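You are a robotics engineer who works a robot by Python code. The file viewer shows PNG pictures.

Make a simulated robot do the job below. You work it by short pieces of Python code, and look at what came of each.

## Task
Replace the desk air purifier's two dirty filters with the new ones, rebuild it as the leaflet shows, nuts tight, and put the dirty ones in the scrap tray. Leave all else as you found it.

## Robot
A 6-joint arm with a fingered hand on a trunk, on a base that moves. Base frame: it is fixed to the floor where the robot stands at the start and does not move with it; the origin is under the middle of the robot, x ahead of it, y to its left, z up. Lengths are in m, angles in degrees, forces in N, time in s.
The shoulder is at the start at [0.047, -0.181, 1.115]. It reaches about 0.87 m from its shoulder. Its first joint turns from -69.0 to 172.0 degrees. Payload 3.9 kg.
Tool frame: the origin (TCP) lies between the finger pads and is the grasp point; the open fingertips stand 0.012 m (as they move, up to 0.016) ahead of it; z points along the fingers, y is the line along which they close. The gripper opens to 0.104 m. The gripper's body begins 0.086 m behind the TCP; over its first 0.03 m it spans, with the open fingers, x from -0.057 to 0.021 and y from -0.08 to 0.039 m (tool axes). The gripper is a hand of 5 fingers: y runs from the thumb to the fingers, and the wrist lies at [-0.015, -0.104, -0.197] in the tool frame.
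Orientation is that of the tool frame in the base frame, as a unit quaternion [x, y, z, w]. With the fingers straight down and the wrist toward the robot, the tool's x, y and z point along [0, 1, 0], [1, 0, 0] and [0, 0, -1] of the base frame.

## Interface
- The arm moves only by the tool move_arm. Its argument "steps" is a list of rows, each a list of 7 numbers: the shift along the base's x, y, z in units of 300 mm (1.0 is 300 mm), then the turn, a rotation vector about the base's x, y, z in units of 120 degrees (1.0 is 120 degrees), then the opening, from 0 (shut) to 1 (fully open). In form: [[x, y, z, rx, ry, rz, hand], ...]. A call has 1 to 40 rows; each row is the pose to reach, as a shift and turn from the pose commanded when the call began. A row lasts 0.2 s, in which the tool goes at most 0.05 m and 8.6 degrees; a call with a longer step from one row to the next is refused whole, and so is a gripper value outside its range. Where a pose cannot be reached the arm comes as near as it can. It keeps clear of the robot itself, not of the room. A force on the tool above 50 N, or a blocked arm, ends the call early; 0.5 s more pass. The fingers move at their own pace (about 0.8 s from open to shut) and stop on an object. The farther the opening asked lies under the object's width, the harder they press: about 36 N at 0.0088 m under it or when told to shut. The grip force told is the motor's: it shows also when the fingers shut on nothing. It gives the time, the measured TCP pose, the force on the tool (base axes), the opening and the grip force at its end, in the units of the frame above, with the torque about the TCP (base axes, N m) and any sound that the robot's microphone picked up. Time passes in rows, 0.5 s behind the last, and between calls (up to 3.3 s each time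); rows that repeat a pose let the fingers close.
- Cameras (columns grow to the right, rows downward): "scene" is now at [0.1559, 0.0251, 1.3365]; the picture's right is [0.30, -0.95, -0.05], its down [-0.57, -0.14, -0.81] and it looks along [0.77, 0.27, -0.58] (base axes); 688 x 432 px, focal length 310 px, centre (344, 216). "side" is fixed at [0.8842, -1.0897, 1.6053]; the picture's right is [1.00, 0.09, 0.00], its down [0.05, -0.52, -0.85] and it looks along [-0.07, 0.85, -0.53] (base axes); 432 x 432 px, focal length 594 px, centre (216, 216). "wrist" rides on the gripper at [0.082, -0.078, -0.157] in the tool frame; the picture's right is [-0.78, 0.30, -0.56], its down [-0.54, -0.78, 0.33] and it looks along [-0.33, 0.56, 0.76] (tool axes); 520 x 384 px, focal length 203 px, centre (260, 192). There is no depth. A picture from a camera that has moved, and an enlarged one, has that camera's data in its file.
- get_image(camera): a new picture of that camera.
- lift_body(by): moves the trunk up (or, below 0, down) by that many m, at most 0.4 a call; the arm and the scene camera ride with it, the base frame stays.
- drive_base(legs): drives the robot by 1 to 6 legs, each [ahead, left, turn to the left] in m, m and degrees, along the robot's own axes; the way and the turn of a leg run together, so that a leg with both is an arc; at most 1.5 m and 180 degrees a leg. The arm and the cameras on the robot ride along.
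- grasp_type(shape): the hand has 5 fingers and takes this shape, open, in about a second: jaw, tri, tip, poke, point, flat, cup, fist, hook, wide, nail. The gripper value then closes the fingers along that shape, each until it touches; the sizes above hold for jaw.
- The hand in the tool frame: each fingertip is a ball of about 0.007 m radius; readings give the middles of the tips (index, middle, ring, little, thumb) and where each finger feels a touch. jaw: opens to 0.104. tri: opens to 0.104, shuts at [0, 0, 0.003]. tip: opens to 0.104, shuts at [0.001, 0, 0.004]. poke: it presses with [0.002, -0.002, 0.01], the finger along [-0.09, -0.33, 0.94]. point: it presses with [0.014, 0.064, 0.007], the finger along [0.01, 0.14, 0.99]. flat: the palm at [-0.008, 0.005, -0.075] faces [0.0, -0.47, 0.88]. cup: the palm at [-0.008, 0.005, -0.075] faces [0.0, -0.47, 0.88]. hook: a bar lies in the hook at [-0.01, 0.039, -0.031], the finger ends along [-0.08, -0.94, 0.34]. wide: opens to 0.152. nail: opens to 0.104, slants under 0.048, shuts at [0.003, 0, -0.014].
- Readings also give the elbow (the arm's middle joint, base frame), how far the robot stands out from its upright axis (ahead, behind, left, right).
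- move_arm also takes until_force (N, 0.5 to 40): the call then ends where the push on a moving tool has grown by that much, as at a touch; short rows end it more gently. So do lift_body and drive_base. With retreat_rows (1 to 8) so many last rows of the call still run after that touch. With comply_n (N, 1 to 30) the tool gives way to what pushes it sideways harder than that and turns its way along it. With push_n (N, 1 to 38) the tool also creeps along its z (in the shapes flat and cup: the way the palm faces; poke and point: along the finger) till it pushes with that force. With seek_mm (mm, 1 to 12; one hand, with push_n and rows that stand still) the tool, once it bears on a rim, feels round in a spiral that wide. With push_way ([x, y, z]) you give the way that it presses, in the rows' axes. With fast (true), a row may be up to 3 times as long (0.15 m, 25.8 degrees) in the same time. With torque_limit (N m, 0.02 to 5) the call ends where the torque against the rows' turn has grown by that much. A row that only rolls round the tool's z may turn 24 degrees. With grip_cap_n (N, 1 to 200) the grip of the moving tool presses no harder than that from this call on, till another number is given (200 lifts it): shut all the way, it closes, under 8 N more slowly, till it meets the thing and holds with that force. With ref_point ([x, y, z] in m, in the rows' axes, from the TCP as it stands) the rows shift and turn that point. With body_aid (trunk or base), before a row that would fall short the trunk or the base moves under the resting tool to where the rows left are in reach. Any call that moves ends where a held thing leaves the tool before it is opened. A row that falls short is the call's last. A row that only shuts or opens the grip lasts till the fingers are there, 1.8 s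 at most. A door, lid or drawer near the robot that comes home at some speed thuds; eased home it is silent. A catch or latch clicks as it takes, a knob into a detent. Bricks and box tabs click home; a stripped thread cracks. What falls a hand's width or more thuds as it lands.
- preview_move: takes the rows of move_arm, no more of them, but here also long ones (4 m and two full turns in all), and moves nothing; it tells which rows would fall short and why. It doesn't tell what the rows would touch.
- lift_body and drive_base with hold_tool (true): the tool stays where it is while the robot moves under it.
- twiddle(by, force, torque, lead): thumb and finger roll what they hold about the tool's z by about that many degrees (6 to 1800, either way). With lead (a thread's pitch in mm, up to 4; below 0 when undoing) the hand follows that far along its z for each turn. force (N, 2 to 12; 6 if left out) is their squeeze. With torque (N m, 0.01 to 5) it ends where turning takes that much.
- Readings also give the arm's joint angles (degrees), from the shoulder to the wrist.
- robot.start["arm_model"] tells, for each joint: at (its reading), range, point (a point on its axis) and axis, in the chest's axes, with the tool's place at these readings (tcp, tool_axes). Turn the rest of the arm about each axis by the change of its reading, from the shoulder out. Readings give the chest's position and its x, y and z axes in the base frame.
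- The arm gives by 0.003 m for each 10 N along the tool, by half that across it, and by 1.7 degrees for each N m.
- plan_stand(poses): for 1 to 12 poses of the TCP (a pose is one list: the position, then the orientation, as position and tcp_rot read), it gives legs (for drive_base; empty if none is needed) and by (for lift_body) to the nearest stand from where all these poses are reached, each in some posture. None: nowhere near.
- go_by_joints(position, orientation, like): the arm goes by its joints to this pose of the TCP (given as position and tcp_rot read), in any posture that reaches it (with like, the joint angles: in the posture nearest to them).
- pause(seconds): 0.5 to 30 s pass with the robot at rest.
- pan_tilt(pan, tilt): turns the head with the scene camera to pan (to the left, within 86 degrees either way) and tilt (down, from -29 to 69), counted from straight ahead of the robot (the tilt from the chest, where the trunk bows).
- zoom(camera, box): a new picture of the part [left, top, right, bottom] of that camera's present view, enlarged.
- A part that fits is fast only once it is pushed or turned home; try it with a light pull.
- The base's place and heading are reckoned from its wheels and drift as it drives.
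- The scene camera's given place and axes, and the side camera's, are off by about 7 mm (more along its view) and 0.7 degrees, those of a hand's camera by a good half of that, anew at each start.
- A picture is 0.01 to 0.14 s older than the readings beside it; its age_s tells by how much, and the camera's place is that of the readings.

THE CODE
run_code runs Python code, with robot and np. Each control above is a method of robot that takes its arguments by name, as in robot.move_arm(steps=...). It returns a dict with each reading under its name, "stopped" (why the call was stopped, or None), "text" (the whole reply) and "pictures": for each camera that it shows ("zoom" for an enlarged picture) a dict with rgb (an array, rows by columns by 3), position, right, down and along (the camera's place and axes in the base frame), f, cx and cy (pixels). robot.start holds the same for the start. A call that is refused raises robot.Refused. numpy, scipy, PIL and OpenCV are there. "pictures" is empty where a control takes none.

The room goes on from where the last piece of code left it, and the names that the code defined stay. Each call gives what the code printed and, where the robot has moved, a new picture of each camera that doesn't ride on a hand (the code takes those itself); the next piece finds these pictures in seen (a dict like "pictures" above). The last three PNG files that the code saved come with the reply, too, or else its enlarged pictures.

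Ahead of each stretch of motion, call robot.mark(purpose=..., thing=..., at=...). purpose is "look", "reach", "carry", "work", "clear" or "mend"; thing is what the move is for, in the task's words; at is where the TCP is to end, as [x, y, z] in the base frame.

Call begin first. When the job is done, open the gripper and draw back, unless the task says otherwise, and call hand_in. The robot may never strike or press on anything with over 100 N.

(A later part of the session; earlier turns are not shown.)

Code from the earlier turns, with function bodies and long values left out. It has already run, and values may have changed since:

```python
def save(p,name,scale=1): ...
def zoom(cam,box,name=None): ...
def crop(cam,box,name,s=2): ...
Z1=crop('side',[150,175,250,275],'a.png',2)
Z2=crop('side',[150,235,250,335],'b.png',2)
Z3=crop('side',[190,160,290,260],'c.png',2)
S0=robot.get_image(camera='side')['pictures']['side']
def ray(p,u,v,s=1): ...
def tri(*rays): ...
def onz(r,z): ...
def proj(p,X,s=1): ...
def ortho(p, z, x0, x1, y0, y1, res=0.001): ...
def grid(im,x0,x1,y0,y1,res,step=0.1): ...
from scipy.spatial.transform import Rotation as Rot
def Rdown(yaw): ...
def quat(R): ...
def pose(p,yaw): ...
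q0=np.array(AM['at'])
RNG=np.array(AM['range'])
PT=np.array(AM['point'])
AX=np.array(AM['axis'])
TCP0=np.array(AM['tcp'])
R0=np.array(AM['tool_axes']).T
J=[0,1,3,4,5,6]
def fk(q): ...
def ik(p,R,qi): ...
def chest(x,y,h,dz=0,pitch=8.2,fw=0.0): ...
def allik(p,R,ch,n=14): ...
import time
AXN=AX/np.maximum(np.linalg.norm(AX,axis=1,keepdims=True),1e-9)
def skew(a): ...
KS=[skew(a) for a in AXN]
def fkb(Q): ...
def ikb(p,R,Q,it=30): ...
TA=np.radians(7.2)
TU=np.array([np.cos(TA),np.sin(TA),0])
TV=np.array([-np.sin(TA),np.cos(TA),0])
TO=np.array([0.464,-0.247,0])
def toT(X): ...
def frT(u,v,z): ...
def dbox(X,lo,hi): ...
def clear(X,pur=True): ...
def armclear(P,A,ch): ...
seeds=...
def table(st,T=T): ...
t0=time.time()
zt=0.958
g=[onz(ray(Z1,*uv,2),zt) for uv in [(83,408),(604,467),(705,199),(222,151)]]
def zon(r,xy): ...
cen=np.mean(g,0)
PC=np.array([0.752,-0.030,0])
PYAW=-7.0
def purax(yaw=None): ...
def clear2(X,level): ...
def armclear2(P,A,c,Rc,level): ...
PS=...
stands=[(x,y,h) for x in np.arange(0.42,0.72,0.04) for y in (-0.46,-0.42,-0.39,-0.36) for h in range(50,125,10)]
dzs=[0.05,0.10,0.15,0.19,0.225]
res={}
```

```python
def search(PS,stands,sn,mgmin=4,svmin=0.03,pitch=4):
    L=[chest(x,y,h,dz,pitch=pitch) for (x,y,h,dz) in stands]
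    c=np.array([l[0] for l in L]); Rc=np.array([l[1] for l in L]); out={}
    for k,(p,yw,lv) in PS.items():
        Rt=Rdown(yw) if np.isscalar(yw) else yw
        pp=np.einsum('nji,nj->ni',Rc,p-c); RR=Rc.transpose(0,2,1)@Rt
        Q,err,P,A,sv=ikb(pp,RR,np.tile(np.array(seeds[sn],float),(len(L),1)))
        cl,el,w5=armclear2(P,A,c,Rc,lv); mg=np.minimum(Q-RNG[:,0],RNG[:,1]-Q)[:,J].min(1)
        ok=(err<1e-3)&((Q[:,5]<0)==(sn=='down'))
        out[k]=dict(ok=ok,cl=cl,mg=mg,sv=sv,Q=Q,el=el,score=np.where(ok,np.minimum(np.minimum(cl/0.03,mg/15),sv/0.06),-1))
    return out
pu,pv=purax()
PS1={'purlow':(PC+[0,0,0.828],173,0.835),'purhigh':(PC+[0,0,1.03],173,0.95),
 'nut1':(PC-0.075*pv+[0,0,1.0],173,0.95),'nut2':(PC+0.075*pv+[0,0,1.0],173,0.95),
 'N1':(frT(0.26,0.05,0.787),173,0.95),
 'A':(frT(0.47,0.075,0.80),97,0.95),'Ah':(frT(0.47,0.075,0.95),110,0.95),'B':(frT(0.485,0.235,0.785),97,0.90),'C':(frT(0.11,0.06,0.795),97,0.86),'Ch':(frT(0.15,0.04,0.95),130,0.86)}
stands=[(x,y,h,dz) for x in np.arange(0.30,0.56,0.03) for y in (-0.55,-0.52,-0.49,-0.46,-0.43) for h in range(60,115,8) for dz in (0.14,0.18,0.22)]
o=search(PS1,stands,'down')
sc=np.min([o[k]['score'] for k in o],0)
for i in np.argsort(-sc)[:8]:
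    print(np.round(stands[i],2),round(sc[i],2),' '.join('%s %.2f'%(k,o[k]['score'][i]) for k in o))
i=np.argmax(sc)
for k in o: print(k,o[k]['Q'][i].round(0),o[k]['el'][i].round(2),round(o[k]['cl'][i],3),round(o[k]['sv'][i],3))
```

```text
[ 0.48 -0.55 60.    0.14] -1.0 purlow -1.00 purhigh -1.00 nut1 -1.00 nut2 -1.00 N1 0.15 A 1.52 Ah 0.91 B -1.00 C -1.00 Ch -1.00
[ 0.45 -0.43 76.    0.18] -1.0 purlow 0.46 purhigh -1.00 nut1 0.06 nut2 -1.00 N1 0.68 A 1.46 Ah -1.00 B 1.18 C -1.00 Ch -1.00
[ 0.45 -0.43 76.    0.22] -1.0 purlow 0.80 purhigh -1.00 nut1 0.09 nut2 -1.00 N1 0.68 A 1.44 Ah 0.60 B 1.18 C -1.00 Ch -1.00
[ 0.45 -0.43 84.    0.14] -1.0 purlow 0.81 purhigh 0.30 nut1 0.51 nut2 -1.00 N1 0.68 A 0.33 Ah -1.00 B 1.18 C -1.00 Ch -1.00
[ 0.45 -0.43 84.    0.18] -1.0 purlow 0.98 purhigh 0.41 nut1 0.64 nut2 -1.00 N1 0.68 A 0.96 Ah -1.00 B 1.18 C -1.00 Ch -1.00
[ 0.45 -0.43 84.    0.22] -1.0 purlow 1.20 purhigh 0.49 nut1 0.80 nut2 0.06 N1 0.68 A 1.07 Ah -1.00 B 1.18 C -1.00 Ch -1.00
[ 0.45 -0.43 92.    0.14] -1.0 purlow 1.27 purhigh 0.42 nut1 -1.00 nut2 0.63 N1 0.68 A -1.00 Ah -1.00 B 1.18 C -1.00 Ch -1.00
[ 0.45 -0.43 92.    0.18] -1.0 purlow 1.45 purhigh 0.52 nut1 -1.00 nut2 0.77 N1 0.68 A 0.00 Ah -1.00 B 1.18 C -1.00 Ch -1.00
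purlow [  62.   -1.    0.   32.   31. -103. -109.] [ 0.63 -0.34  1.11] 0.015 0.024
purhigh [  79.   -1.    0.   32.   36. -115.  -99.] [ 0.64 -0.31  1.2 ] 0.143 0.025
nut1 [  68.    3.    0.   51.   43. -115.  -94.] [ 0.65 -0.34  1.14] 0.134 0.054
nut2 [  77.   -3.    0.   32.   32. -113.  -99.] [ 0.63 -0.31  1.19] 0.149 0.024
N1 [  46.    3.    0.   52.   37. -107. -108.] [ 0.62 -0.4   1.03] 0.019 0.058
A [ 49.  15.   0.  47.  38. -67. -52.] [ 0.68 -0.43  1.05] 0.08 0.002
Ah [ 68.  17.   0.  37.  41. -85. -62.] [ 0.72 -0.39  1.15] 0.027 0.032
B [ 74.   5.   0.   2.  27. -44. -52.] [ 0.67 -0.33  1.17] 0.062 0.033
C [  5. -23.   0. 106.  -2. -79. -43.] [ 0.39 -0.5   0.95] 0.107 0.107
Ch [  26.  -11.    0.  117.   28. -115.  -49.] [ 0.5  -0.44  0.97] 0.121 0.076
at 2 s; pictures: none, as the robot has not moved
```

```python
PS1={'purlow':(PC+[0,0,0.828],173,0.835),'purhigh':(PC+[0,0,1.02],173,0.95),
 'A':(frT(0.47,0.075,0.80),97,0.95),'B':(frT(0.485,0.235,0.785),97,0.90),'C':(frT(0.11,0.06,0.795),97,0.86)}
stands=[(x,y,h,dz) for x in np.arange(0.24,0.60,0.03) for y in (-0.64,-0.60,-0.56,-0.52,-0.49,-0.46,-0.43,-0.40) for h in range(68,118,6) for dz in (0.14,0.18,0.225)]
for sn in ('down','downflip'):
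    o=search(PS1,stands,sn)
    for ks in (list(o),['purlow','purhigh','A','B']):
        sc=np.min([o[k]['score'] for k in ks],0); print(sn,ks)
        for i in np.argsort(-sc)[:5]:
            print(np.round(stands[i],2),round(sc[i],2),' '.join('%s %.2f'%(k,o[k]['score'][i]) for k in o))
        i=np.argmax(sc)
        for k in o: print('   ',k,o[k]['Q'][i].round(0),o[k]['el'][i].round(2),round(o[k]['cl'][i],3),round(o[k]['sv'][i],3))
```

```text
down ['purlow', 'purhigh', 'A', 'B', 'C']
[ 0.33 -0.43 86.    0.18] 0.69 purlow 1.21 purhigh 0.90 A 0.70 B 0.69 C 0.94
[  0.57  -0.64 116.     0.22] 0.67 purlow 1.11 purhigh 0.98 A 0.69 B 0.67 C 0.77
[  0.51  -0.6  110.     0.22] 0.64 purlow 1.16 purhigh 0.94 A 0.66 B 0.64 C 0.78
[  0.48  -0.6  104.     0.18] 0.63 purlow 1.18 purhigh 1.05 A 0.72 B 0.74 C 0.63
[ 0.36 -0.4  86.    0.22] 0.61 purlow 1.40 purhigh 0.85 A 0.61 B 0.87 C 1.15
    purlow [ 18.  39.   0.  78.  75. -97. -90.] [ 0.73 -0.32  1.06] 0.048 0.076
    purhigh [  22.   59.    0.   99.   99. -102.  -68.] [ 0.8  -0.33  1.15] 0.117 0.06
    A [-22.  67.   0.  83.  94. -28. -36.] [ 0.82 -0.44  1.17] 0.05 0.042
    B [ 30.  39.   0.  46.  63. -53. -49.] [ 0.73 -0.27  1.08] 0.035 0.042
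    C [-35.   3.   0. 130.   9. -55. -11.] [ 0.52 -0.58  1.02] 0.109 0.083
down ['purlow', 'purhigh', 'A', 'B']
[  0.57  -0.56 104.     0.22] 1.18 purlow 1.60 purhigh 1.30 A 1.22 B 1.18 C -1.00
[ 0.54 -0.49 98.    0.22] 1.1 purlow 1.60 purhigh 1.10 A 1.11 B 1.18 C -1.00
[ 0.57 -0.49 98.    0.22] 1.09 purlow 1.60 purhigh 1.09 A 1.34 B 1.18 C -1.00
[ 0.51 -0.46 92.    0.22] 1.06 purlow 1.60 purhigh 1.06 A 1.12 B 1.18 C -1.00
[ 0.54 -0.52 98.    0.22] 1.06 purlow 1.60 purhigh 1.06 A 1.22 B 1.18 C -1.00
    purlow [ 17.  26.   0.  82.  61. -84. -73.] [ 0.85 -0.34  1.06] 0.048 0.097
    purhigh [ 20.  41.   0. 108.  77. -95. -46.] [ 0.92 -0.32  1.12] 0.07 0.078
    A [-25.  42.   0.  99.  24. -33.  24.] [ 0.97 -0.5   1.12] 0.04 0.073
    B [ 14.  30.   0.  66.  35. -43.  -7.] [ 0.88 -0.35  1.07] 0.035 0.074
    C [-15. -23.   0. 103. -30. -45.   1.] [ 0.63 -0.57  1.05] 0.104 0.083
downflip ['purlow', 'purhigh', 'A', 'B', 'C']
[ 0.39 -0.4  80.    0.22] 0.36 purlow 1.53 purhigh 0.60 A 0.92 B 0.59 C 0.36
[ 0.39 -0.43 80.    0.22] 0.33 purlow 1.39 purhigh 0.41 A 0.85 B 0.55 C 0.33
[ 0.36 -0.4  80.    0.22] 0.21 purlow 1.39 purhigh 0.56 A 1.15 B 0.50 C 0.21
[ 0.39 -0.43 80.    0.18] 0.14 purlow 1.25 purhigh 0.15 A 0.56 B 0.28 C 0.14
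[ 0.42 -0.4  80.    0.22] 0.13 purlow 1.60 purhigh 0.60 A 0.69 B 0.30 C 0.13
    purlow [  19.   31.    0.   60. -115.   91.   68.] [ 0.76 -0.31  1.08] 0.048 0.092
    purhigh [  23.   42.    0.   84. -100.  106.   94.] [ 0.82 -0.31  1.12] 0.069 0.092
    A [-12.  50.   0.  65. -81.  36. 112.] [ 0.82 -0.46  1.13] 0.028 0.064
    B [  26.   34.    0.   33. -105.   45.  108.] [ 0.78 -0.28  1.1 ] 0.018 0.051
    C [ -34.   15.    0.  117. -159.   42.  165.] [ 0.63 -0.57  1.07] 0.109 0.088
downflip ['purlow', 'purhigh', 'A', 'B']
[ 0.33 -0.4  86.    0.18] 0.72 purlow 1.31 purhigh 0.94 A 0.77 B 0.72 C -1.00
[ 0.36 -0.4  86.    0.22] 0.69 purlow 1.38 purhigh 1.10 A 1.06 B 0.69 C -1.00
[ 0.39 -0.43 86.    0.22] 0.67 purlow 1.42 purhigh 0.97 A 0.97 B 0.67 C -1.00
[ 0.36 -0.46 92.    0.18] 0.63 purlow 1.26 purhigh 0.99 A 0.70 B 0.63 C -1.00
[ 0.39 -0.43 92.    0.22] 0.61 purlow 1.38 purhigh 0.86 A 0.80 B 0.61 C -1.00
    purlow [  14.   45.    0.   59. -100.   91.   68.] [ 0.75 -0.31  1.07] 0.048 0.079
    purhigh [ 16.  62.   0.  80. -82. 100.  89.] [ 0.81 -0.32  1.16] 0.07 0.056
    A [-27.  63.   0.  63. -49.  32.  99.] [ 0.81 -0.44  1.15] 0.042 0.046
    B [ 25.  45.   0.  29. -94.  49. 104.] [ 0.75 -0.27  1.09] 0.021 0.046
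    C [ -39.   45.    0.  126. -161.   40.  172.] [ 0.74 -0.52  1.11] 0.105 0.073
at 2 s; pictures: none, as the robot has not moved
```

```python
PS1={'purlow':(PC+[0,0,0.828],173,0.835),'purhigh':(PC+[0,0,1.02],173,0.95)}
for yw in (97,112,127): PS1['A%d'%yw]=(frT(0.47,0.07,0.80),yw,0.95)
for yw in (97,): PS1['B%d'%yw]=(frT(0.485,0.235,0.785),yw,0.90)
for yw in (80,97,120,145,170,187):
    PS1['C%d'%yw]=(frT(0.145,0.055,0.795),yw,0.86)
stands=[(x,y,h,dz) for x in np.arange(0.33,0.63,0.03) for y in (-0.62,-0.58,-0.55,-0.52,-0.49,-0.46,-0.43,-0.40) for h in range(80,120,4) for dz in (0.18,0.225)]
o=search(PS1,stands,'down')
grp=['purlow','purhigh','A','B','C']
G={g:np.array([o[k]['score'] for k in o if k.startswith(g)]) for g in grp}; N={g:[k for k in o if k.startswith(g)] for g in grp}
sc=np.min([G[g].max(0) for g in grp],0)
for i in np.argsort(-sc)[:10]:
    print(np.round(stands[i],2),round(sc[i],2),' '.join('%s %.2f'%(N[g][G[g][:,i].argmax()],G[g][:,i].max()) for g in grp))
i=np.argmax(sc)
for k in o: print('   ',k,o[k]['ok'][i],o[k]['Q'][i].round(0),o[k]['el'][i].round(2),round(o[k]['cl'][i],3),round(o[k]['sv'][i],3))
```

```text
[  0.57  -0.58 104.     0.22] 1.12 purlow 1.50 purhigh 1.12 A97 1.25 B97 1.14 C170 1.14
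[  0.57  -0.55 104.     0.22] 1.12 purlow 1.60 purhigh 1.23 A97 1.12 B97 1.18 C170 1.14
[  0.54  -0.52 100.     0.22] 1.08 purlow 1.60 purhigh 1.19 A97 1.08 B97 1.18 C170 1.14
[ 0.51 -0.46 92.    0.22] 1.06 purlow 1.60 purhigh 1.06 A97 1.09 B97 1.18 C170 1.09
[  0.54  -0.55 100.     0.22] 1.04 purlow 1.57 purhigh 1.04 A97 1.18 B97 1.18 C170 1.14
[  0.51  -0.55 100.     0.22] 1.0 purlow 1.46 purhigh 1.21 A97 1.00 B97 1.03 C145 1.56
[  0.6   -0.62 108.     0.22] 1.0 purlow 1.32 purhigh 1.13 A97 1.18 B97 1.00 C145 1.20
[  0.54  -0.58 104.     0.22] 0.99 purlow 1.40 purhigh 1.29 A97 1.06 B97 0.99 C145 1.52
[ 0.51 -0.49 96.    0.22] 0.99 purlow 1.60 purhigh 1.14 A97 0.99 B97 1.18 C170 1.14
[ 0.48 -0.43 88.    0.22] 0.99 purlow 1.47 purhigh 1.04 A97 0.99 B97 1.18 C170 1.14
    purlow True [ 21.  24.   0.  76.  59. -84. -75.] [ 0.84 -0.34  1.07] 0.048 0.09
    purhigh True [ 25.  38.   0. 102.  74. -98. -49.] [ 0.9  -0.32  1.11] 0.091 0.084
    A97 True [-22.  42.   0.  98.  27. -35.  21.] [ 0.97 -0.51  1.11] 0.048 0.075
    A112 True [-21.  47.   0.  96.  48. -33.  -5.] [ 0.99 -0.5   1.13] 0.024 0.062
    A127 True [-18.  51.   0.  93.  71. -37. -34.] [ 1.   -0.48  1.14] 0.0 0.059
    B97 True [ 20.  29.   0.  59.  35. -42. -11.] [ 0.86 -0.34  1.07] 0.035 0.069
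    C80 False [-13. -23.   0.  98. -42. -47.  28.] [ 0.62 -0.58  1.04] 0.106 0.079
    C97 False [-13. -23.   0. 103. -23. -48.   2.] [ 0.62 -0.58  1.04] 0.109 0.092
    C120 True [-12. -15.   0. 108.   0. -57. -25.] [ 0.66 -0.57  1.03] 0.103 0.109
    C145 True [ -8.  -6.   0. 108.  20. -69. -46.] [ 0.71 -0.53  1.02] 0.078 0.107
    C170 True [ -1.  -1.   0. 104.  33. -83. -66.] [ 0.73 -0.49  1.01] 0.034 0.109
    C187 True [  4.   0.   0.  99.  37. -93. -79.] [ 0.73 -0.46  1.01] 0.011 0.114
at 2 s; pictures: none, as the robot has not moved
```

```python
def brief(r):
    keys=['t','position','tcp_rot','contact_force','wrist_torque','gripper_width','gripper_force','joint angles','robot x, y, heading','stopped']
    print({k:(np.round(r[k],4).tolist() if isinstance(r.get(k),(list,np.ndarray)) else r.get(k)) for k in keys})
robot.mark(purpose='reach',thing='near nut of the purifier',at=[0.743,-0.104,0.967])
r=robot.lift_body(by=0.22); print(r['text'])
c=np.array(r['chest position']); Rc=np.array(r['chest axes']).T
p=np.array([0.374,-0.272,1.10]); Rt=Rdown(73)
Q,err,P,A,sv=ikb((Rc.T@(p-c))[None],(Rc.T@Rt)[None],np.array([seeds['down']],float))
print(Q,err,sv,P[0]@Rc.T+c)
```

```text
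t: 5.0
position: [0.5435, -0.4515, 1.2823]
tcp_rot: [0.707, 0.707, 0.001, 0.001]
contact_force: [-0.3, -0.4, 0.2]
wrist_torque: [0.05, 0.03, -0.02]
gripper_width: 0.1035
gripper_force: 0.0
shape: jaw
fingertips: [[0.0053, 0.0573, 0.0028], [-0.011, 0.059, 0.0036], [-0.0278, 0.0595, 0.0], [-0.0431, 0.0564, -0.0193], [0.0002, -0.059, 0.0025]]
joint angles: [-24.5, 144.6, 0.0, 86.9, 147.5, -30.9, -3.5]
elbow: [0.1497, -0.3734, 1.5772]
trunk travel left (down, up): [-0.445, 0.012]
robot x, y, heading: [-0.0011, 0.0015, -0.3]
stands out: [0.618, 0.284, 0.284, 0.514]
chest position: [-0.0291, -0.0047, 1.3416]
chest axes: [[1.0, 0.0, -0.0018], [0.0, 1.0, 0.0037], [0.0018, -0.0037, 1.0]]
head pan, tilt: [-40.1, 55.1]
[[ 13.0433  58.5954   0.     125.4529  93.3444 -88.2584 -33.3398]] [0.] [0.0463] [[ 0.0089 -0.1123  1.3424]
 [ 0.0089 -0.182   1.3424]
 [ 0.0205 -0.2668  1.292 ]
 [ 0.0767 -0.4645  1.1811]
 [ 0.1668 -0.4373  1.219 ]
 [ 0.3578 -0.3763  1.2972]
 [ 0.3674 -0.3446  1.2533]]
at 5 s; pictures: scene, side
```

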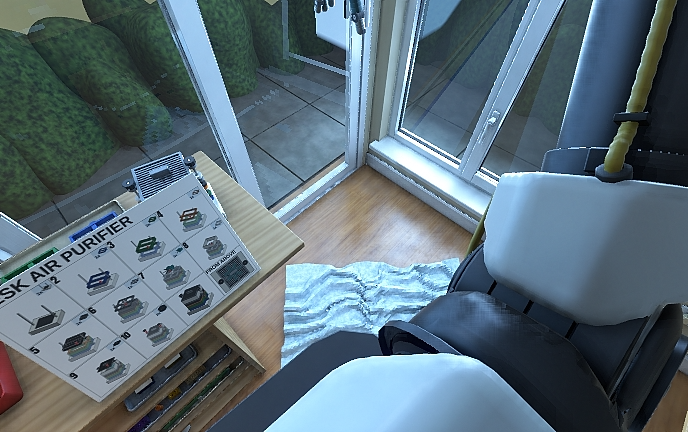

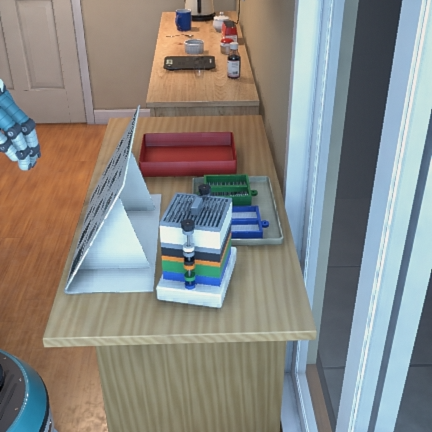

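```python
def chest(x,y,h,dz=0.222,pitch=0,fw=-0.039):
    Rz=Rot.from_euler('z',h,degrees=True).as_matrix()
    return np.array([x,y,1.12+dz])+Rz@np.array([0.011+fw,-0.006,0]),Rz@Rot.from_euler('y',0.1,degrees=True).as_matrix()
PS1['nut1']=(PC-0.075*pv+[0,0,0.99],173,0.95); PS1['nut2']=(PC+0.075*pv+[0,0,0.99],173,0.95)
PS1['Ah']=(frT(0.43,0.09,0.97),125,0.95); PS1['Ch']=(frT(0.17,0.04,0.98),170,0.86)
stands=[(x,y,h,0.222) for x in np.arange(0.45,0.63,0.02) for y in np.arange(-0.58,-0.39,0.02) for h in range(86,112,3)]
o=search(PS1,stands,'down')
ks=['purlow','purhigh','A97','B97','C170','nut1','nut2','Ah','Ch']
sc=np.min([o[k]['score'] for k in ks],0)
for i in np.argsort(-sc)[:8]:
    print(np.round(stands[i],2),round(sc[i],2),' '.join('%s %.2f'%(k,o[k]['score'][i]) for k in ks))
i=np.argmax(sc)
for k in ks: print('   ',k,o[k]['ok'][i],o[k]['Q'][i].round(0),o[k]['el'][i].round(2),round(o[k]['cl'][i],3),round(o[k]['sv'][i],3))
C2=seen['scene']
Z5=crop('scene',[0,140,230,285],'a.png',2)
```

```text
[ 0.47 -0.48 89.    0.22] 0.27 purlow 1.42 purhigh 0.27 A97 1.24 B97 0.90 C170 1.14 nut1 1.02 nut2 0.40 Ah 0.27 Ch 0.27
[ 0.49 -0.54 95.    0.22] 0.25 purlow 1.09 purhigh 0.47 A97 1.24 B97 0.25 C170 1.14 nut1 1.10 nut2 0.76 Ah 0.54 Ch 0.52
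[ 0.51 -0.54 95.    0.22] 0.2 purlow 1.19 purhigh 0.43 A97 1.33 B97 0.61 C170 1.14 nut1 0.96 nut2 0.76 Ah 0.24 Ch 0.20
[ 0.47 -0.52 92.    0.22] 0.18 purlow 1.12 purhigh 0.35 A97 1.22 B97 0.18 C170 1.14 nut1 1.00 nut2 0.64 Ah 0.62 Ch 0.53
[ 0.45 -0.48 89.    0.22] 0.17 purlow 1.32 purhigh 0.33 A97 1.16 B97 0.69 C170 1.14 nut1 1.16 nut2 0.41 Ah 0.17 Ch 0.47
[ 0.47 -0.5  89.    0.22] 0.17 purlow 1.25 purhigh 0.19 A97 1.29 B97 0.57 C170 1.14 nut1 0.78 nut2 0.50 Ah 0.74 Ch 0.17
[ 0.49 -0.52 92.    0.22] 0.16 purlow 1.22 purhigh 0.31 A97 1.31 B97 0.60 C170 1.14 nut1 0.87 nut2 0.63 Ah 0.68 Ch 0.16
[ 0.45 -0.46 86.    0.22] 0.16 purlow 1.30 purhigh 0.16 A97 1.22 B97 0.85 C170 1.14 nut1 0.93 nut2 0.28 Ah 0.44 Ch 0.37
    purlow True [ 23.  19.   0.  71.  54. -94. -87.] [ 0.76 -0.33  1.07] 0.048 0.085
    purhigh True [  27.   29.    0.   99.   71. -111.  -60.] [ 0.82 -0.32  1.1 ] 0.117 0.093
    A97 True [-14.  41.   0.  92.  47. -41. -10.] [ 0.87 -0.51  1.09] 0.05 0.074
    B97 True [ 28.  24.   0.  48.  42. -46. -34.] [ 0.79 -0.31  1.09] 0.035 0.054
    C170 True [ -7.  -1.   0. 106.  36. -92. -78.] [ 0.65 -0.49  1.01] 0.034 0.104
    nut1 True [  10.   38.    0.  115.   78. -100.  -55.] [ 0.86 -0.4   1.09] 0.135 0.076
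    nut2 True [  41.   20.    0.   72.   56. -109.  -76.] [ 0.77 -0.25  1.13] 0.099 0.08
    Ah True [-24.  81.   0. 113.  84. -35. -19.] [ 0.98 -0.47  1.29] 0.022 0.016
    Ch True [  -3.   14.    0.  137.   56. -111.  -47.] [ 0.74 -0.46  1.02] 0.113 0.05
at 5 s; pictures: a.png
```

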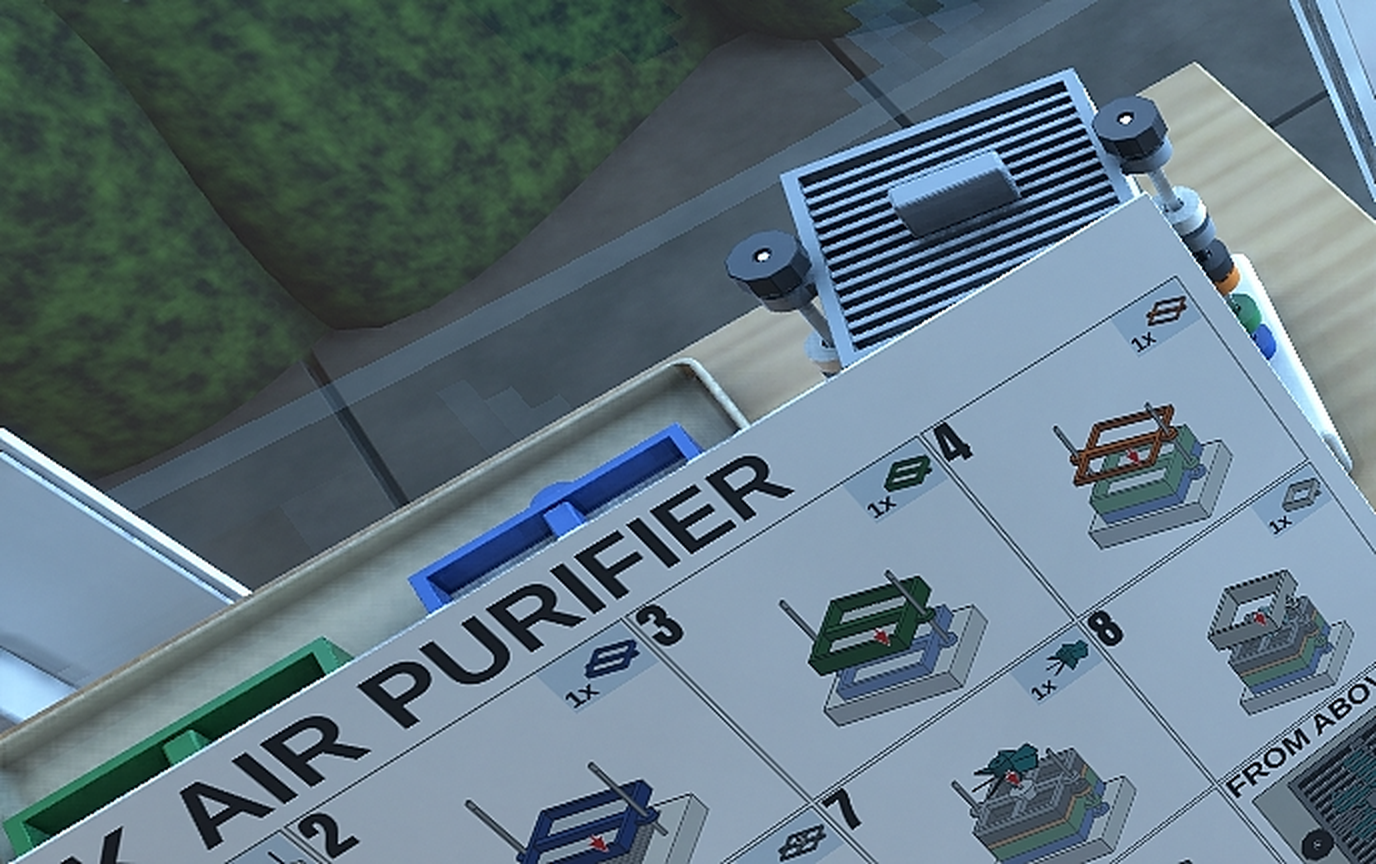

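```python
def densify(wps,n=4):
    out=[]
    for (a,ya),(b,yb) in zip(wps[:-1],wps[1:]):
        for s in np.linspace(0,1,n,endpoint=False): out.append((a+(b-a)*s,ya+(yb-ya)*s))
    out.append(wps[-1]); return out
P0=(PC+[0,0,1.005],173)
paths={'up':[(PC+[0,0,0.828],173),P0],
 'A':[P0,(frT(0.44,0.19,0.99),135),(frT(0.485,0.15,0.88),102),(frT(0.47,0.075,0.85),97),(frT(0.47,0.075,0.80),97)],
 'B':[P0,(frT(0.44,0.19,0.99),135),(frT(0.485,0.23,0.88),100),(frT(0.485,0.235,0.785),97)],
 'C':[P0,(frT(0.28,0.04,0.99),173),(frT(0.2,0.035,0.88),170),(frT(0.13,0.04,0.795),170)],
 'nut':[(PC+0.075*pv+[0,0,0.995],165),(PC-0.075*pv+[0,0,0.995],165),(frT(0.29,0.04,0.95),160),(frT(0.29,0.04,0.787),160)]}
PSP={}
for k,w in paths.items():
    for j,(p,yw) in enumerate(densify(w,3)): PSP['%s_%d'%(k,j)]=(p,yw,0.80)
stands=[(x,y,h,0.222) for x in np.arange(0.42,0.63,0.02) for y in np.arange(-0.60,-0.41,0.02) for h in range(86,116,3)]
o=search(PSP,stands,'down')
def sc2(d): return np.where(d['ok'],np.minimum(np.minimum((d['cl']+0.01)/0.025,d['mg']/10),d['sv']/0.05),-1)
G={k:np.min([sc2(o[j]) for j in o if j.startswith(k+'_')],0) for k in paths}
sc=np.min(list(G.values()),0)
for i in np.argsort(-sc)[:8]:
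    print(np.round(stands[i],2),round(sc[i],2),' '.join('%s %.2f'%(k,G[k][i]) for k in G))
i=np.argmax(sc)
for k in o: print('   ',k,o[k]['Q'][i].round(0),o[k]['el'][i].round(2),round(o[k]['cl'][i],3),round(o[k]['sv'][i],3))
```

```text
[  0.6   -0.58 104.     0.22] 1.16 up 1.23 A 1.16 B 1.16 C 1.23 nut 1.31
[  0.56  -0.56 101.     0.22] 1.12 up 1.15 A 1.15 B 1.15 C 1.12 nut 1.18
[  0.58  -0.58 104.     0.22] 1.1 up 1.32 A 1.16 B 1.10 C 1.17 nut 1.23
[  0.62  -0.58 104.     0.22] 1.07 up 1.14 A 1.11 B 1.14 C 1.07 nut 1.37
[  0.58  -0.56 101.     0.22] 1.05 up 1.05 A 1.05 B 1.05 C 1.05 nut 1.26
[  0.62  -0.6  104.     0.22] 1.01 up 1.16 A 1.16 B 1.01 C 1.16 nut 1.43
[  0.54  -0.56 101.     0.22] 0.99 up 1.25 A 1.16 B 0.99 C 1.00 nut 1.07
[ 0.54 -0.54 98.    0.22] 0.98 up 0.98 A 0.98 B 0.98 C 0.98 nut 1.13
    up_0 [ 27.  18.   0.  65.  52. -84. -77.] [ 0.83 -0.34  1.08] 0.048 0.079
    up_1 [ 25.  20.   0.  77.  54. -91. -69.] [ 0.85 -0.34  1.08] 0.071 0.094
    up_2 [ 26.  23.   0.  86.  57. -97. -61.] [ 0.86 -0.34  1.08] 0.115 0.101
    up_3 [  29.   26.    0.   93.   61. -103.  -54.] [ 0.87 -0.33  1.1 ] 0.117 0.099
    A_0 [  29.   26.    0.   93.   61. -103.  -54.] [ 0.87 -0.33  1.1 ] 0.117 0.099
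    A_1 [ 25.  32.   0.  94.  63. -94. -45.] [ 0.91 -0.34  1.1 ] 0.08 0.094
    A_2 [ 21.  38.   0.  95.  63. -85. -37.] [ 0.95 -0.36  1.11] 0.047 0.088
    A_3 [ 17.  43.   0.  94.  61. -77. -27.] [ 0.97 -0.38  1.12] 0.019 0.083
    A_4 [  9.  44.   0.  96.  55. -68. -17.] [ 0.98 -0.41  1.11] 0.019 0.086
    A_5 [  3.  42.   0.  96.  46. -61.  -6.] [ 0.98 -0.43  1.1 ] 0.022 0.093
    A_6 [ -1.  39.   0.  94.  36. -55.   5.] [ 0.97 -0.45  1.09] 0.026 0.099
    A_7 [ -7.  39.   0.  98.  33. -53.  11.] [ 0.98 -0.48  1.09] 0.032 0.099
    A_8 [-12.  40.   0. 101.  29. -50.  16.] [ 0.99 -0.5   1.09] 0.027 0.098
    A_9 [-18.  40.   0. 104.  25. -48.  22.] [ 0.99 -0.52  1.09] 0.025 0.097
    A_10 [-17.  37.   0. 101.  25. -47.  19.] [ 0.98 -0.52  1.08] 0.038 0.097
    A_11 [-15.  35.   0.  98.  24. -45.  16.] [ 0.97 -0.52  1.07] 0.05 0.095
    A_12 [-14.  33.   0.  95.  24. -44.  14.] [ 0.96 -0.52  1.07] 0.05 0.092
    B_0 [  29.   26.    0.   93.   61. -103.  -54.] [ 0.87 -0.33  1.1 ] 0.117 0.099
    B_1 [ 25.  32.   0.  94.  63. -94. -45.] [ 0.91 -0.34  1.1 ] 0.08 0.094
    B_2 [ 21.  38.   0.  95.  63. -85. -37.] [ 0.95 -0.36  1.11] 0.047 0.088
    B_3 [ 17.  43.   0.  94.  61. -77. -27.] [ 0.97 -0.38  1.12] 0.019 0.083
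    B_4 [ 16.  39.   0.  89.  51. -71. -20.] [ 0.95 -0.38  1.1 ] 0.02 0.093
    B_5 [ 17.  34.   0.  83.  41. -64. -13.] [ 0.93 -0.38  1.09] 0.024 0.098
    B_6 [ 19.  30.   0.  74.  31. -58.  -5.] [ 0.91 -0.37  1.08] 0.03 0.095
    B_7 [ 20.  27.   0.  67.  30. -53.  -7.] [ 0.89 -0.36  1.08] 0.032 0.088
    B_8 [ 22.  25.   0.  60.  29. -48.  -9.] [ 0.88 -0.36  1.08] 0.034 0.077
    B_9 [ 25.  23.   0.  50.  29. -41. -12.] [ 0.86 -0.34  1.08] 0.035 0.062
    C_0 [  29.   26.    0.   93.   61. -103.  -54.] [ 0.87 -0.33  1.1 ] 0.117 0.099
    C_1 [  20.   29.    0.  105.   65. -101.  -48.] [ 0.9  -0.37  1.08] 0.104 0.092
    C_2 [ 11.  33.   0. 117.  68. -97. -42.] [ 0.93 -0.4   1.08] 0.08 0.078
    C_3 [  1.  37.   0. 126.  69. -91. -38.] [ 0.96 -0.44  1.08] 0.054 0.063
    C_4 [  1.  24.   0. 124.  57. -96. -43.] [ 0.9  -0.46  1.04] 0.113 0.072
    C_5 [ -0.  13.   0. 120.  47. -97. -50.] [ 0.84 -0.48  1.02] 0.081 0.081
    C_6 [ -1.   4.   0. 115.  38. -95. -56.] [ 0.79 -0.5   1.01] 0.059 0.091
    C_7 [ -1.  -1.   0. 109.  32. -92. -60.] [ 0.76 -0.5   1.01] 0.05 0.1
    C_8 [ -0.  -6.   0. 103.  28. -87. -64.] [ 0.74 -0.51  1.01] 0.054 0.109
    C_9 [  1.  -9.   0.  97.  25. -83. -67.] [ 0.72 -0.51  1.02] 0.055 0.116
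    nut_0 [ 41.  22.   0.  70.  52. -96. -60.] [ 0.84 -0.28  1.13] 0.101 0.082
    nut_1 [ 31.  24.   0.  88.  56. -98. -51.] [ 0.86 -0.32  1.1 ] 0.114 0.1
    nut_2 [ 21.  27.   0. 103.  60. -97. -44.] [ 0.89 -0.36  1.08] 0.113 0.096
    nut_3 [ 12.  31.   0. 115.  63. -94. -38.] [ 0.92 -0.4   1.07] 0.089 0.081
    nut_4 [  6.  32.   0. 119.  62. -90. -35.] [ 0.93 -0.43  1.07] 0.077 0.075
    nut_5 [ -0.  34.   0. 123.  60. -86. -34.] [ 0.95 -0.45  1.07] 0.068 0.07
    nut_6 [ -6.  35.   0. 126.  58. -82. -32.] [ 0.96 -0.48  1.07] 0.061 0.066
    nut_7 [ -7.  28.   0. 118.  54. -80. -41.] [ 0.93 -0.5   1.05] 0.088 0.082
    nut_8 [ -7.  22.   0. 110.  51. -76. -49.] [ 0.9  -0.5   1.04] 0.065 0.097
    nut_9 [ -6.  18.   0.  99.  49. -71. -57.] [ 0.88 -0.5   1.03] 0.063 0.106
at 5 s; pictures: none, as the robot has not moved
```

```python
p=np.array([0.417,-0.264,1.08]); Rt=Rdown(67)
Q,err,P,A,sv=ikb((Rc.T@(p-c))[None],(Rc.T@Rt)[None],np.array([seeds['down']],float)); print(Q,err)
r=robot.go_by_joints(position=p.tolist(),orientation=quat(Rt),like=Q[0].tolist()); brief(r)
print(r['stands out'],r['elbow'])
r=robot.drive_base(legs=[[-0.049,-0.4645,51.5]]); print(r['text'])
```

```text
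[[ 19.2186  41.8045   0.     119.1963  78.3952 -99.0935 -31.9093]] [0.]
{'t': 10.1, 'position': [0.4185, -0.2635, 1.0792], 'tcp_rot': [0.2, 0.98, 0.001, 0.0], 'contact_force': [0.5, -0.1, -0.8], 'wrist_torque': [0.0, -0.02, -0.01], 'gripper_width': 0.1037, 'gripper_force': 0.1, 'joint angles': [18.8, 41.6, 0.0, 119.8, 78.0, -98.9, -31.5], 'robot x, y, heading': [-0.0011, 0.0015, -0.3], 'stopped': None}
[0.489, 0.284, 0.284, 0.481] [0.1177, -0.3988, 1.1225]
t: 14.2
position: [0.4436, -0.2752, 1.0798]
tcp_rot: [0.139, 0.99, 0.002, 0.0]
contact_force: [-0.1, -0.6, -0.7]
wrist_torque: [-0.05, 0.01, -0.02]
gripper_width: 0.1037
gripper_force: 0.0
shape: jaw
fingertips: [[0.0053, 0.0573, 0.0028], [-0.011, 0.059, 0.0036], [-0.0278, 0.0595, 0.0], [-0.0431, 0.0564, -0.0193], [0.0002, -0.059, 0.0025]]
joint angles: [18.7, 41.6, 0.0, 119.9, 78.0, -98.9, -31.4]
elbow: [0.1615, -0.4526, 1.1178]
trunk travel left (down, up): [-0.448, 0.009]
robot x, y, heading: [-0.0045, -0.0697, 7.1]
stands out: [0.488, 0.29, 0.292, 0.481]
chest position: [-0.0317, -0.0748, 1.3444]
chest axes: [[0.992, 0.1264, -0.001], [-0.1264, 0.992, 0.0032], [0.0014, -0.0031, 1.0]]
head pan, tilt: [-40.1, 55.1]
stops so far: 1
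stopped in leg 1: the robot was blocked (the scanner: something stands in the base's way); the commanded pose is now the measured one
at 14 s; pictures: scene, side
```

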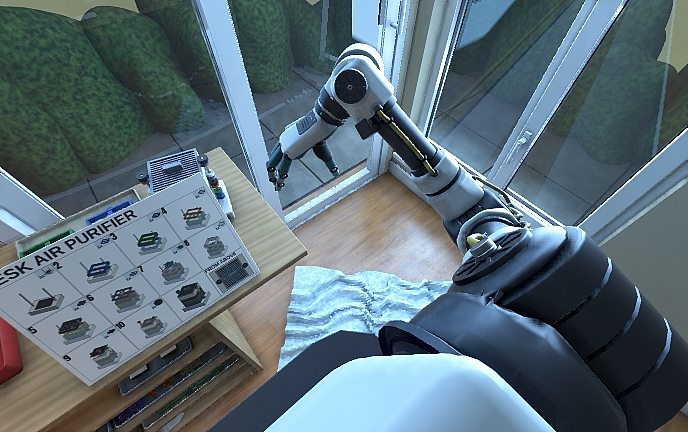

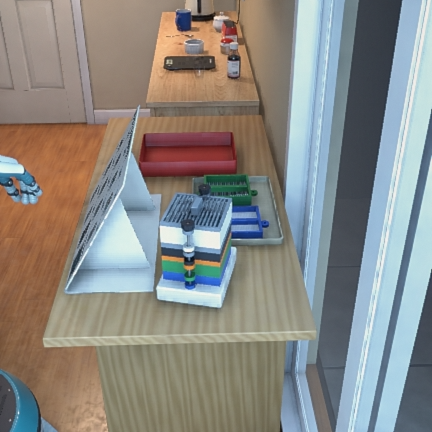

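```python
W1=robot.get_image(camera='wrist')['pictures']['wrist']; save(W1,'a.png',2)
b=(-0.8,1.2,-1.5,0.6)
save(grid(ortho(W1,0.0,*b,0.002),*b,0.002,0.2),'b.png')
C3=seen['scene']
Z6=crop('scene',[250,30,560,270],'c.png',2)
```

```text
at 14 s; pictures: a.png, b.png, c.png
```

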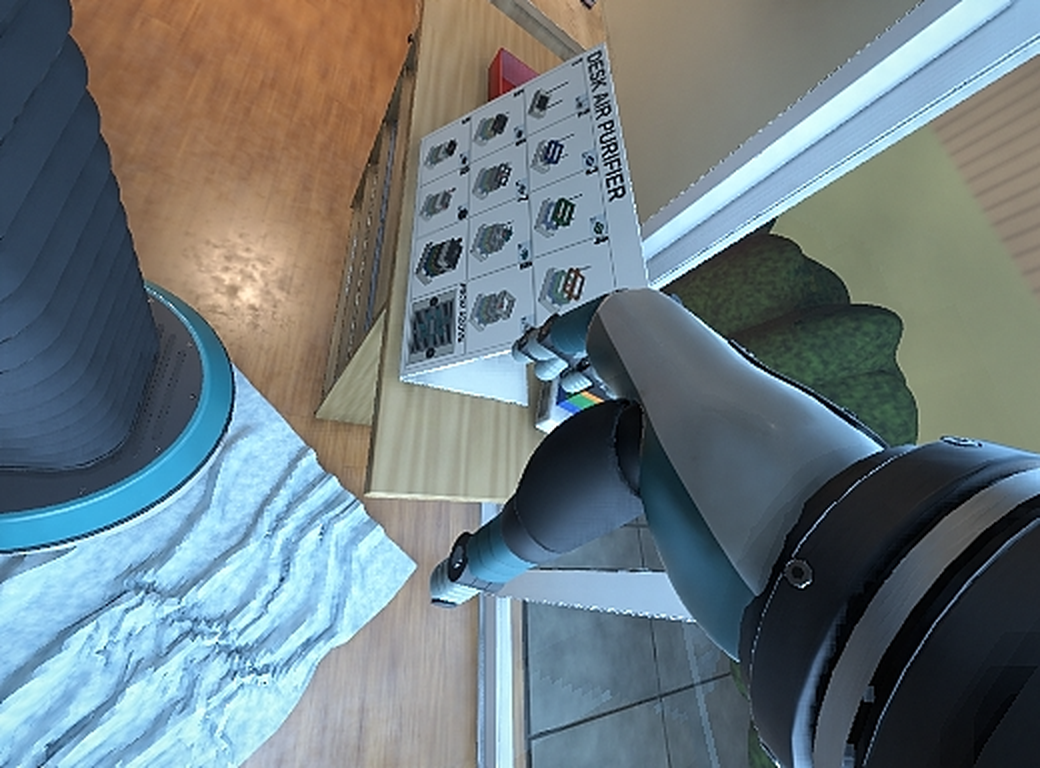

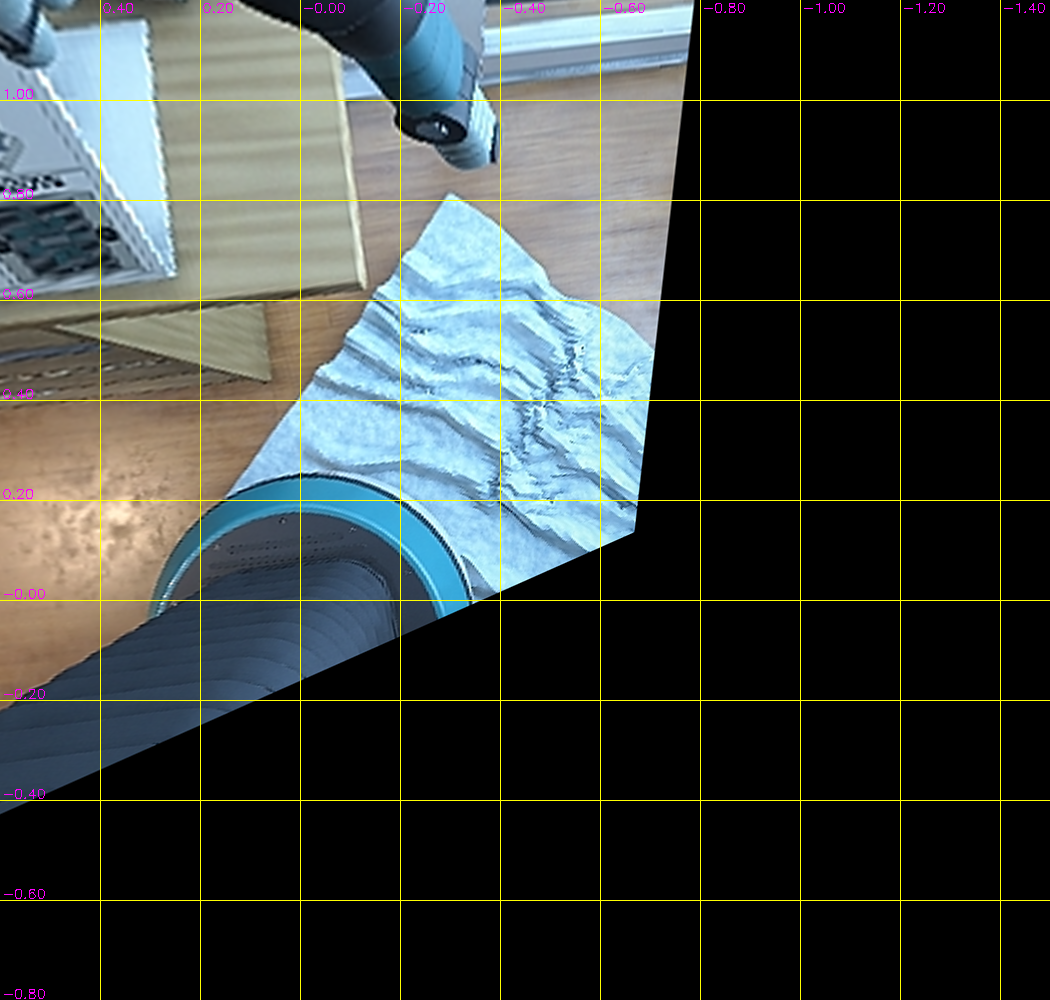

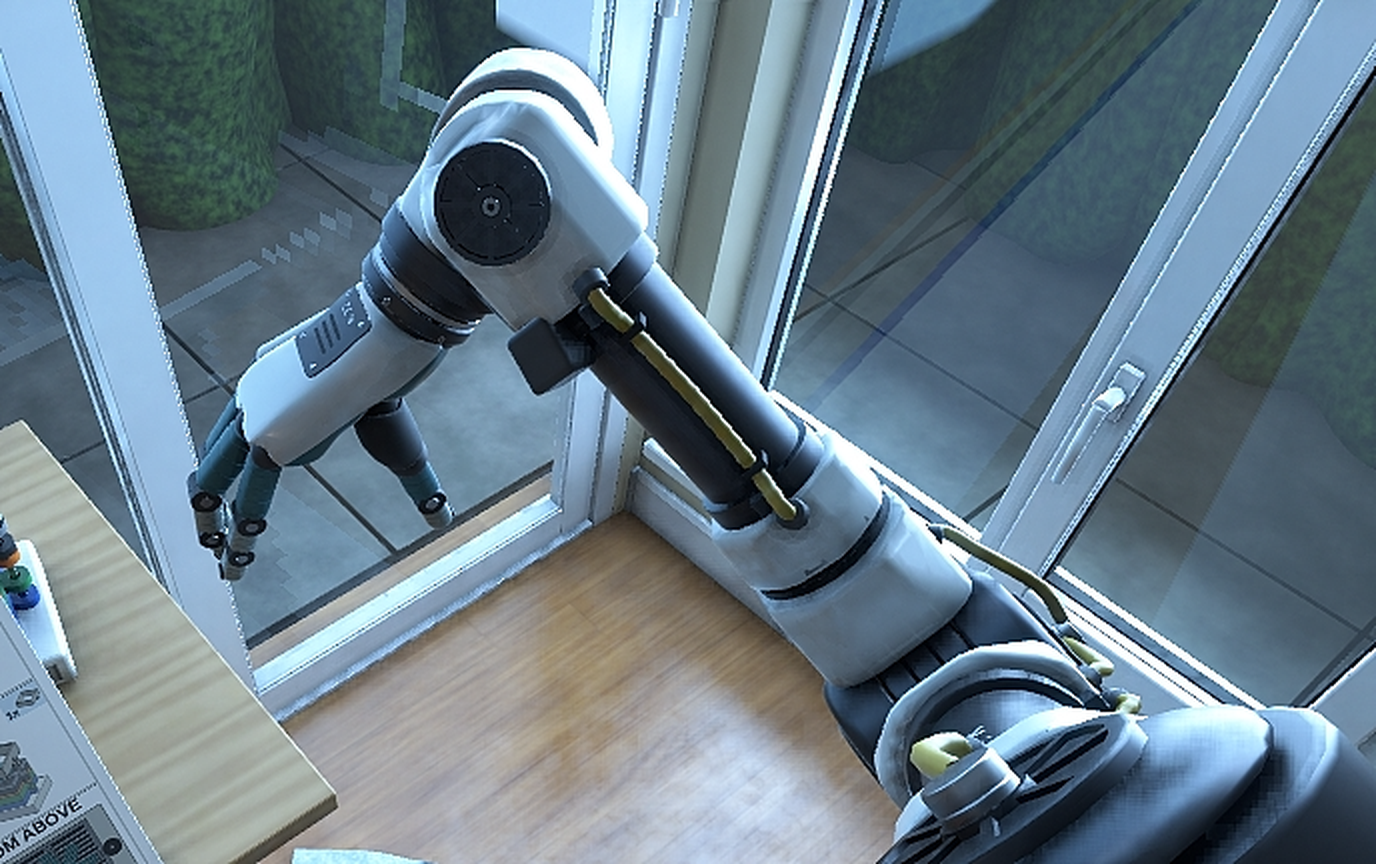

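```python
CUR={}
def upd(r):
    CUR['r']=r; CUR['p']=np.array(r['position']); CUR['R']=Rot.from_quat(r['tcp_rot']).as_matrix()
    return r
upd(r)
def rows_to(wps,p0,R0_,g0,vmax=0.04,wmax=7.5):
    # wps: list of (p,R,g); straight pieces, returns rows relative to (p0,R0_)
    rows=[];pa,Ra,ga=p0,R0_,g0
    for pb,Rb,gb in wps:
        pb=np.asarray(pb,float); rv=Rot.from_matrix(Rb@Ra.T).as_rotvec()
        n=max(1,int(np.ceil(max(np.linalg.norm(pb-pa)/vmax,np.degrees(np.linalg.norm(rv))/wmax)-1e-6)))
        for s in np.arange(1,n+1)/n:
            Rk=Rot.from_rotvec(rv*s).as_matrix()@Ra
            rows.append(list((pa+(pb-pa)*s-p0)/0.3)+list(np.degrees(Rot.from_matrix(Rk@R0_.T).as_rotvec())/120)+[float(np.clip(ga+(gb-ga)*s,0,1))])
        pa,Ra,ga=pb,Rb,gb
    return [list(map(float,x)) for x in rows]
Rl=Rot.from_euler('z',35,degrees=True).as_matrix()@CUR['R']
pl=CUR['p']+[-0.05,-0.06,0]
rows=rows_to([(pl,Rl,1)],CUR['p'],CUR['R'],1)
print(robot.preview_move(steps=rows)['text'])
```

```text
every row is in reach
fingertips at the last pose, as now bent (base frame): [[0.37, -0.283, 1.077], [0.385, -0.277, 1.076], [0.402, -0.271, 1.08], [0.416, -0.268, 1.099], [0.414, -0.392, 1.078]]
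at 14 s; pictures: scene, side
```

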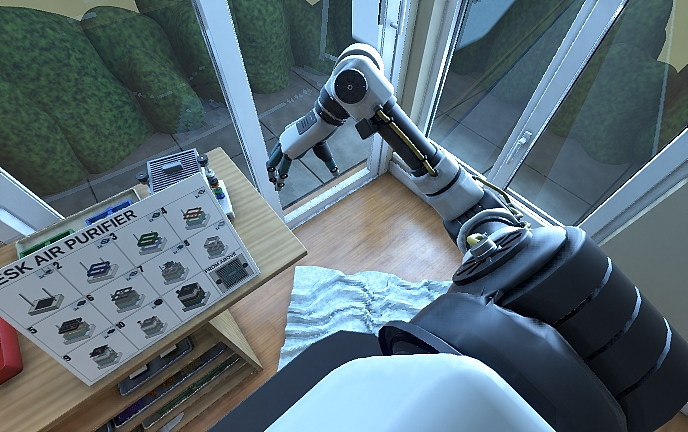

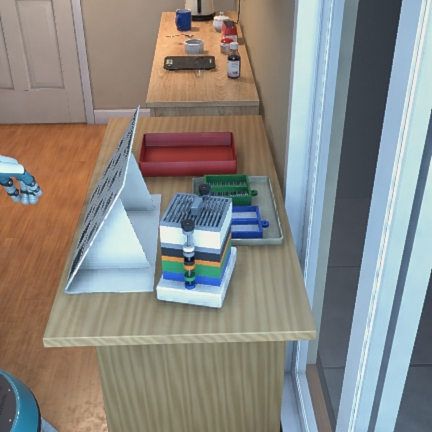

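```python
robot.mark(purpose='look',thing='floor beside the base, where the scanner saw something',at=pl.tolist())
r=upd(robot.move_arm(steps=rows)); brief(r); print(list(r['pictures']))
W2=robot.get_image(camera='wrist')['pictures']['wrist']; save(W2,'a.png',2)
b=(-0.8,1.2,-1.5,0.6)
save(grid(ortho(W2,0.0,*b,0.002),*b,0.002,0.2),'b.png')
```

```text
{'t': 15.5, 'position': [0.3937, -0.336, 1.0802], 'tcp_rot': [-0.168, 0.986, 0.002, 0.003], 'contact_force': [-1.0, -0.3, 0.2], 'wrist_torque': [0.01, -0.04, -0.01], 'gripper_width': 0.1037, 'gripper_force': 0.1, 'joint angles': [18.4, 53.9, 0.0, 113.1, 101.6, -108.4, -63.9], 'robot x, y, heading': [-0.0045, -0.0697, 7.1], 'stopped': None}
[]
at 16 s; pictures: scene, side, a.png, b.png
```

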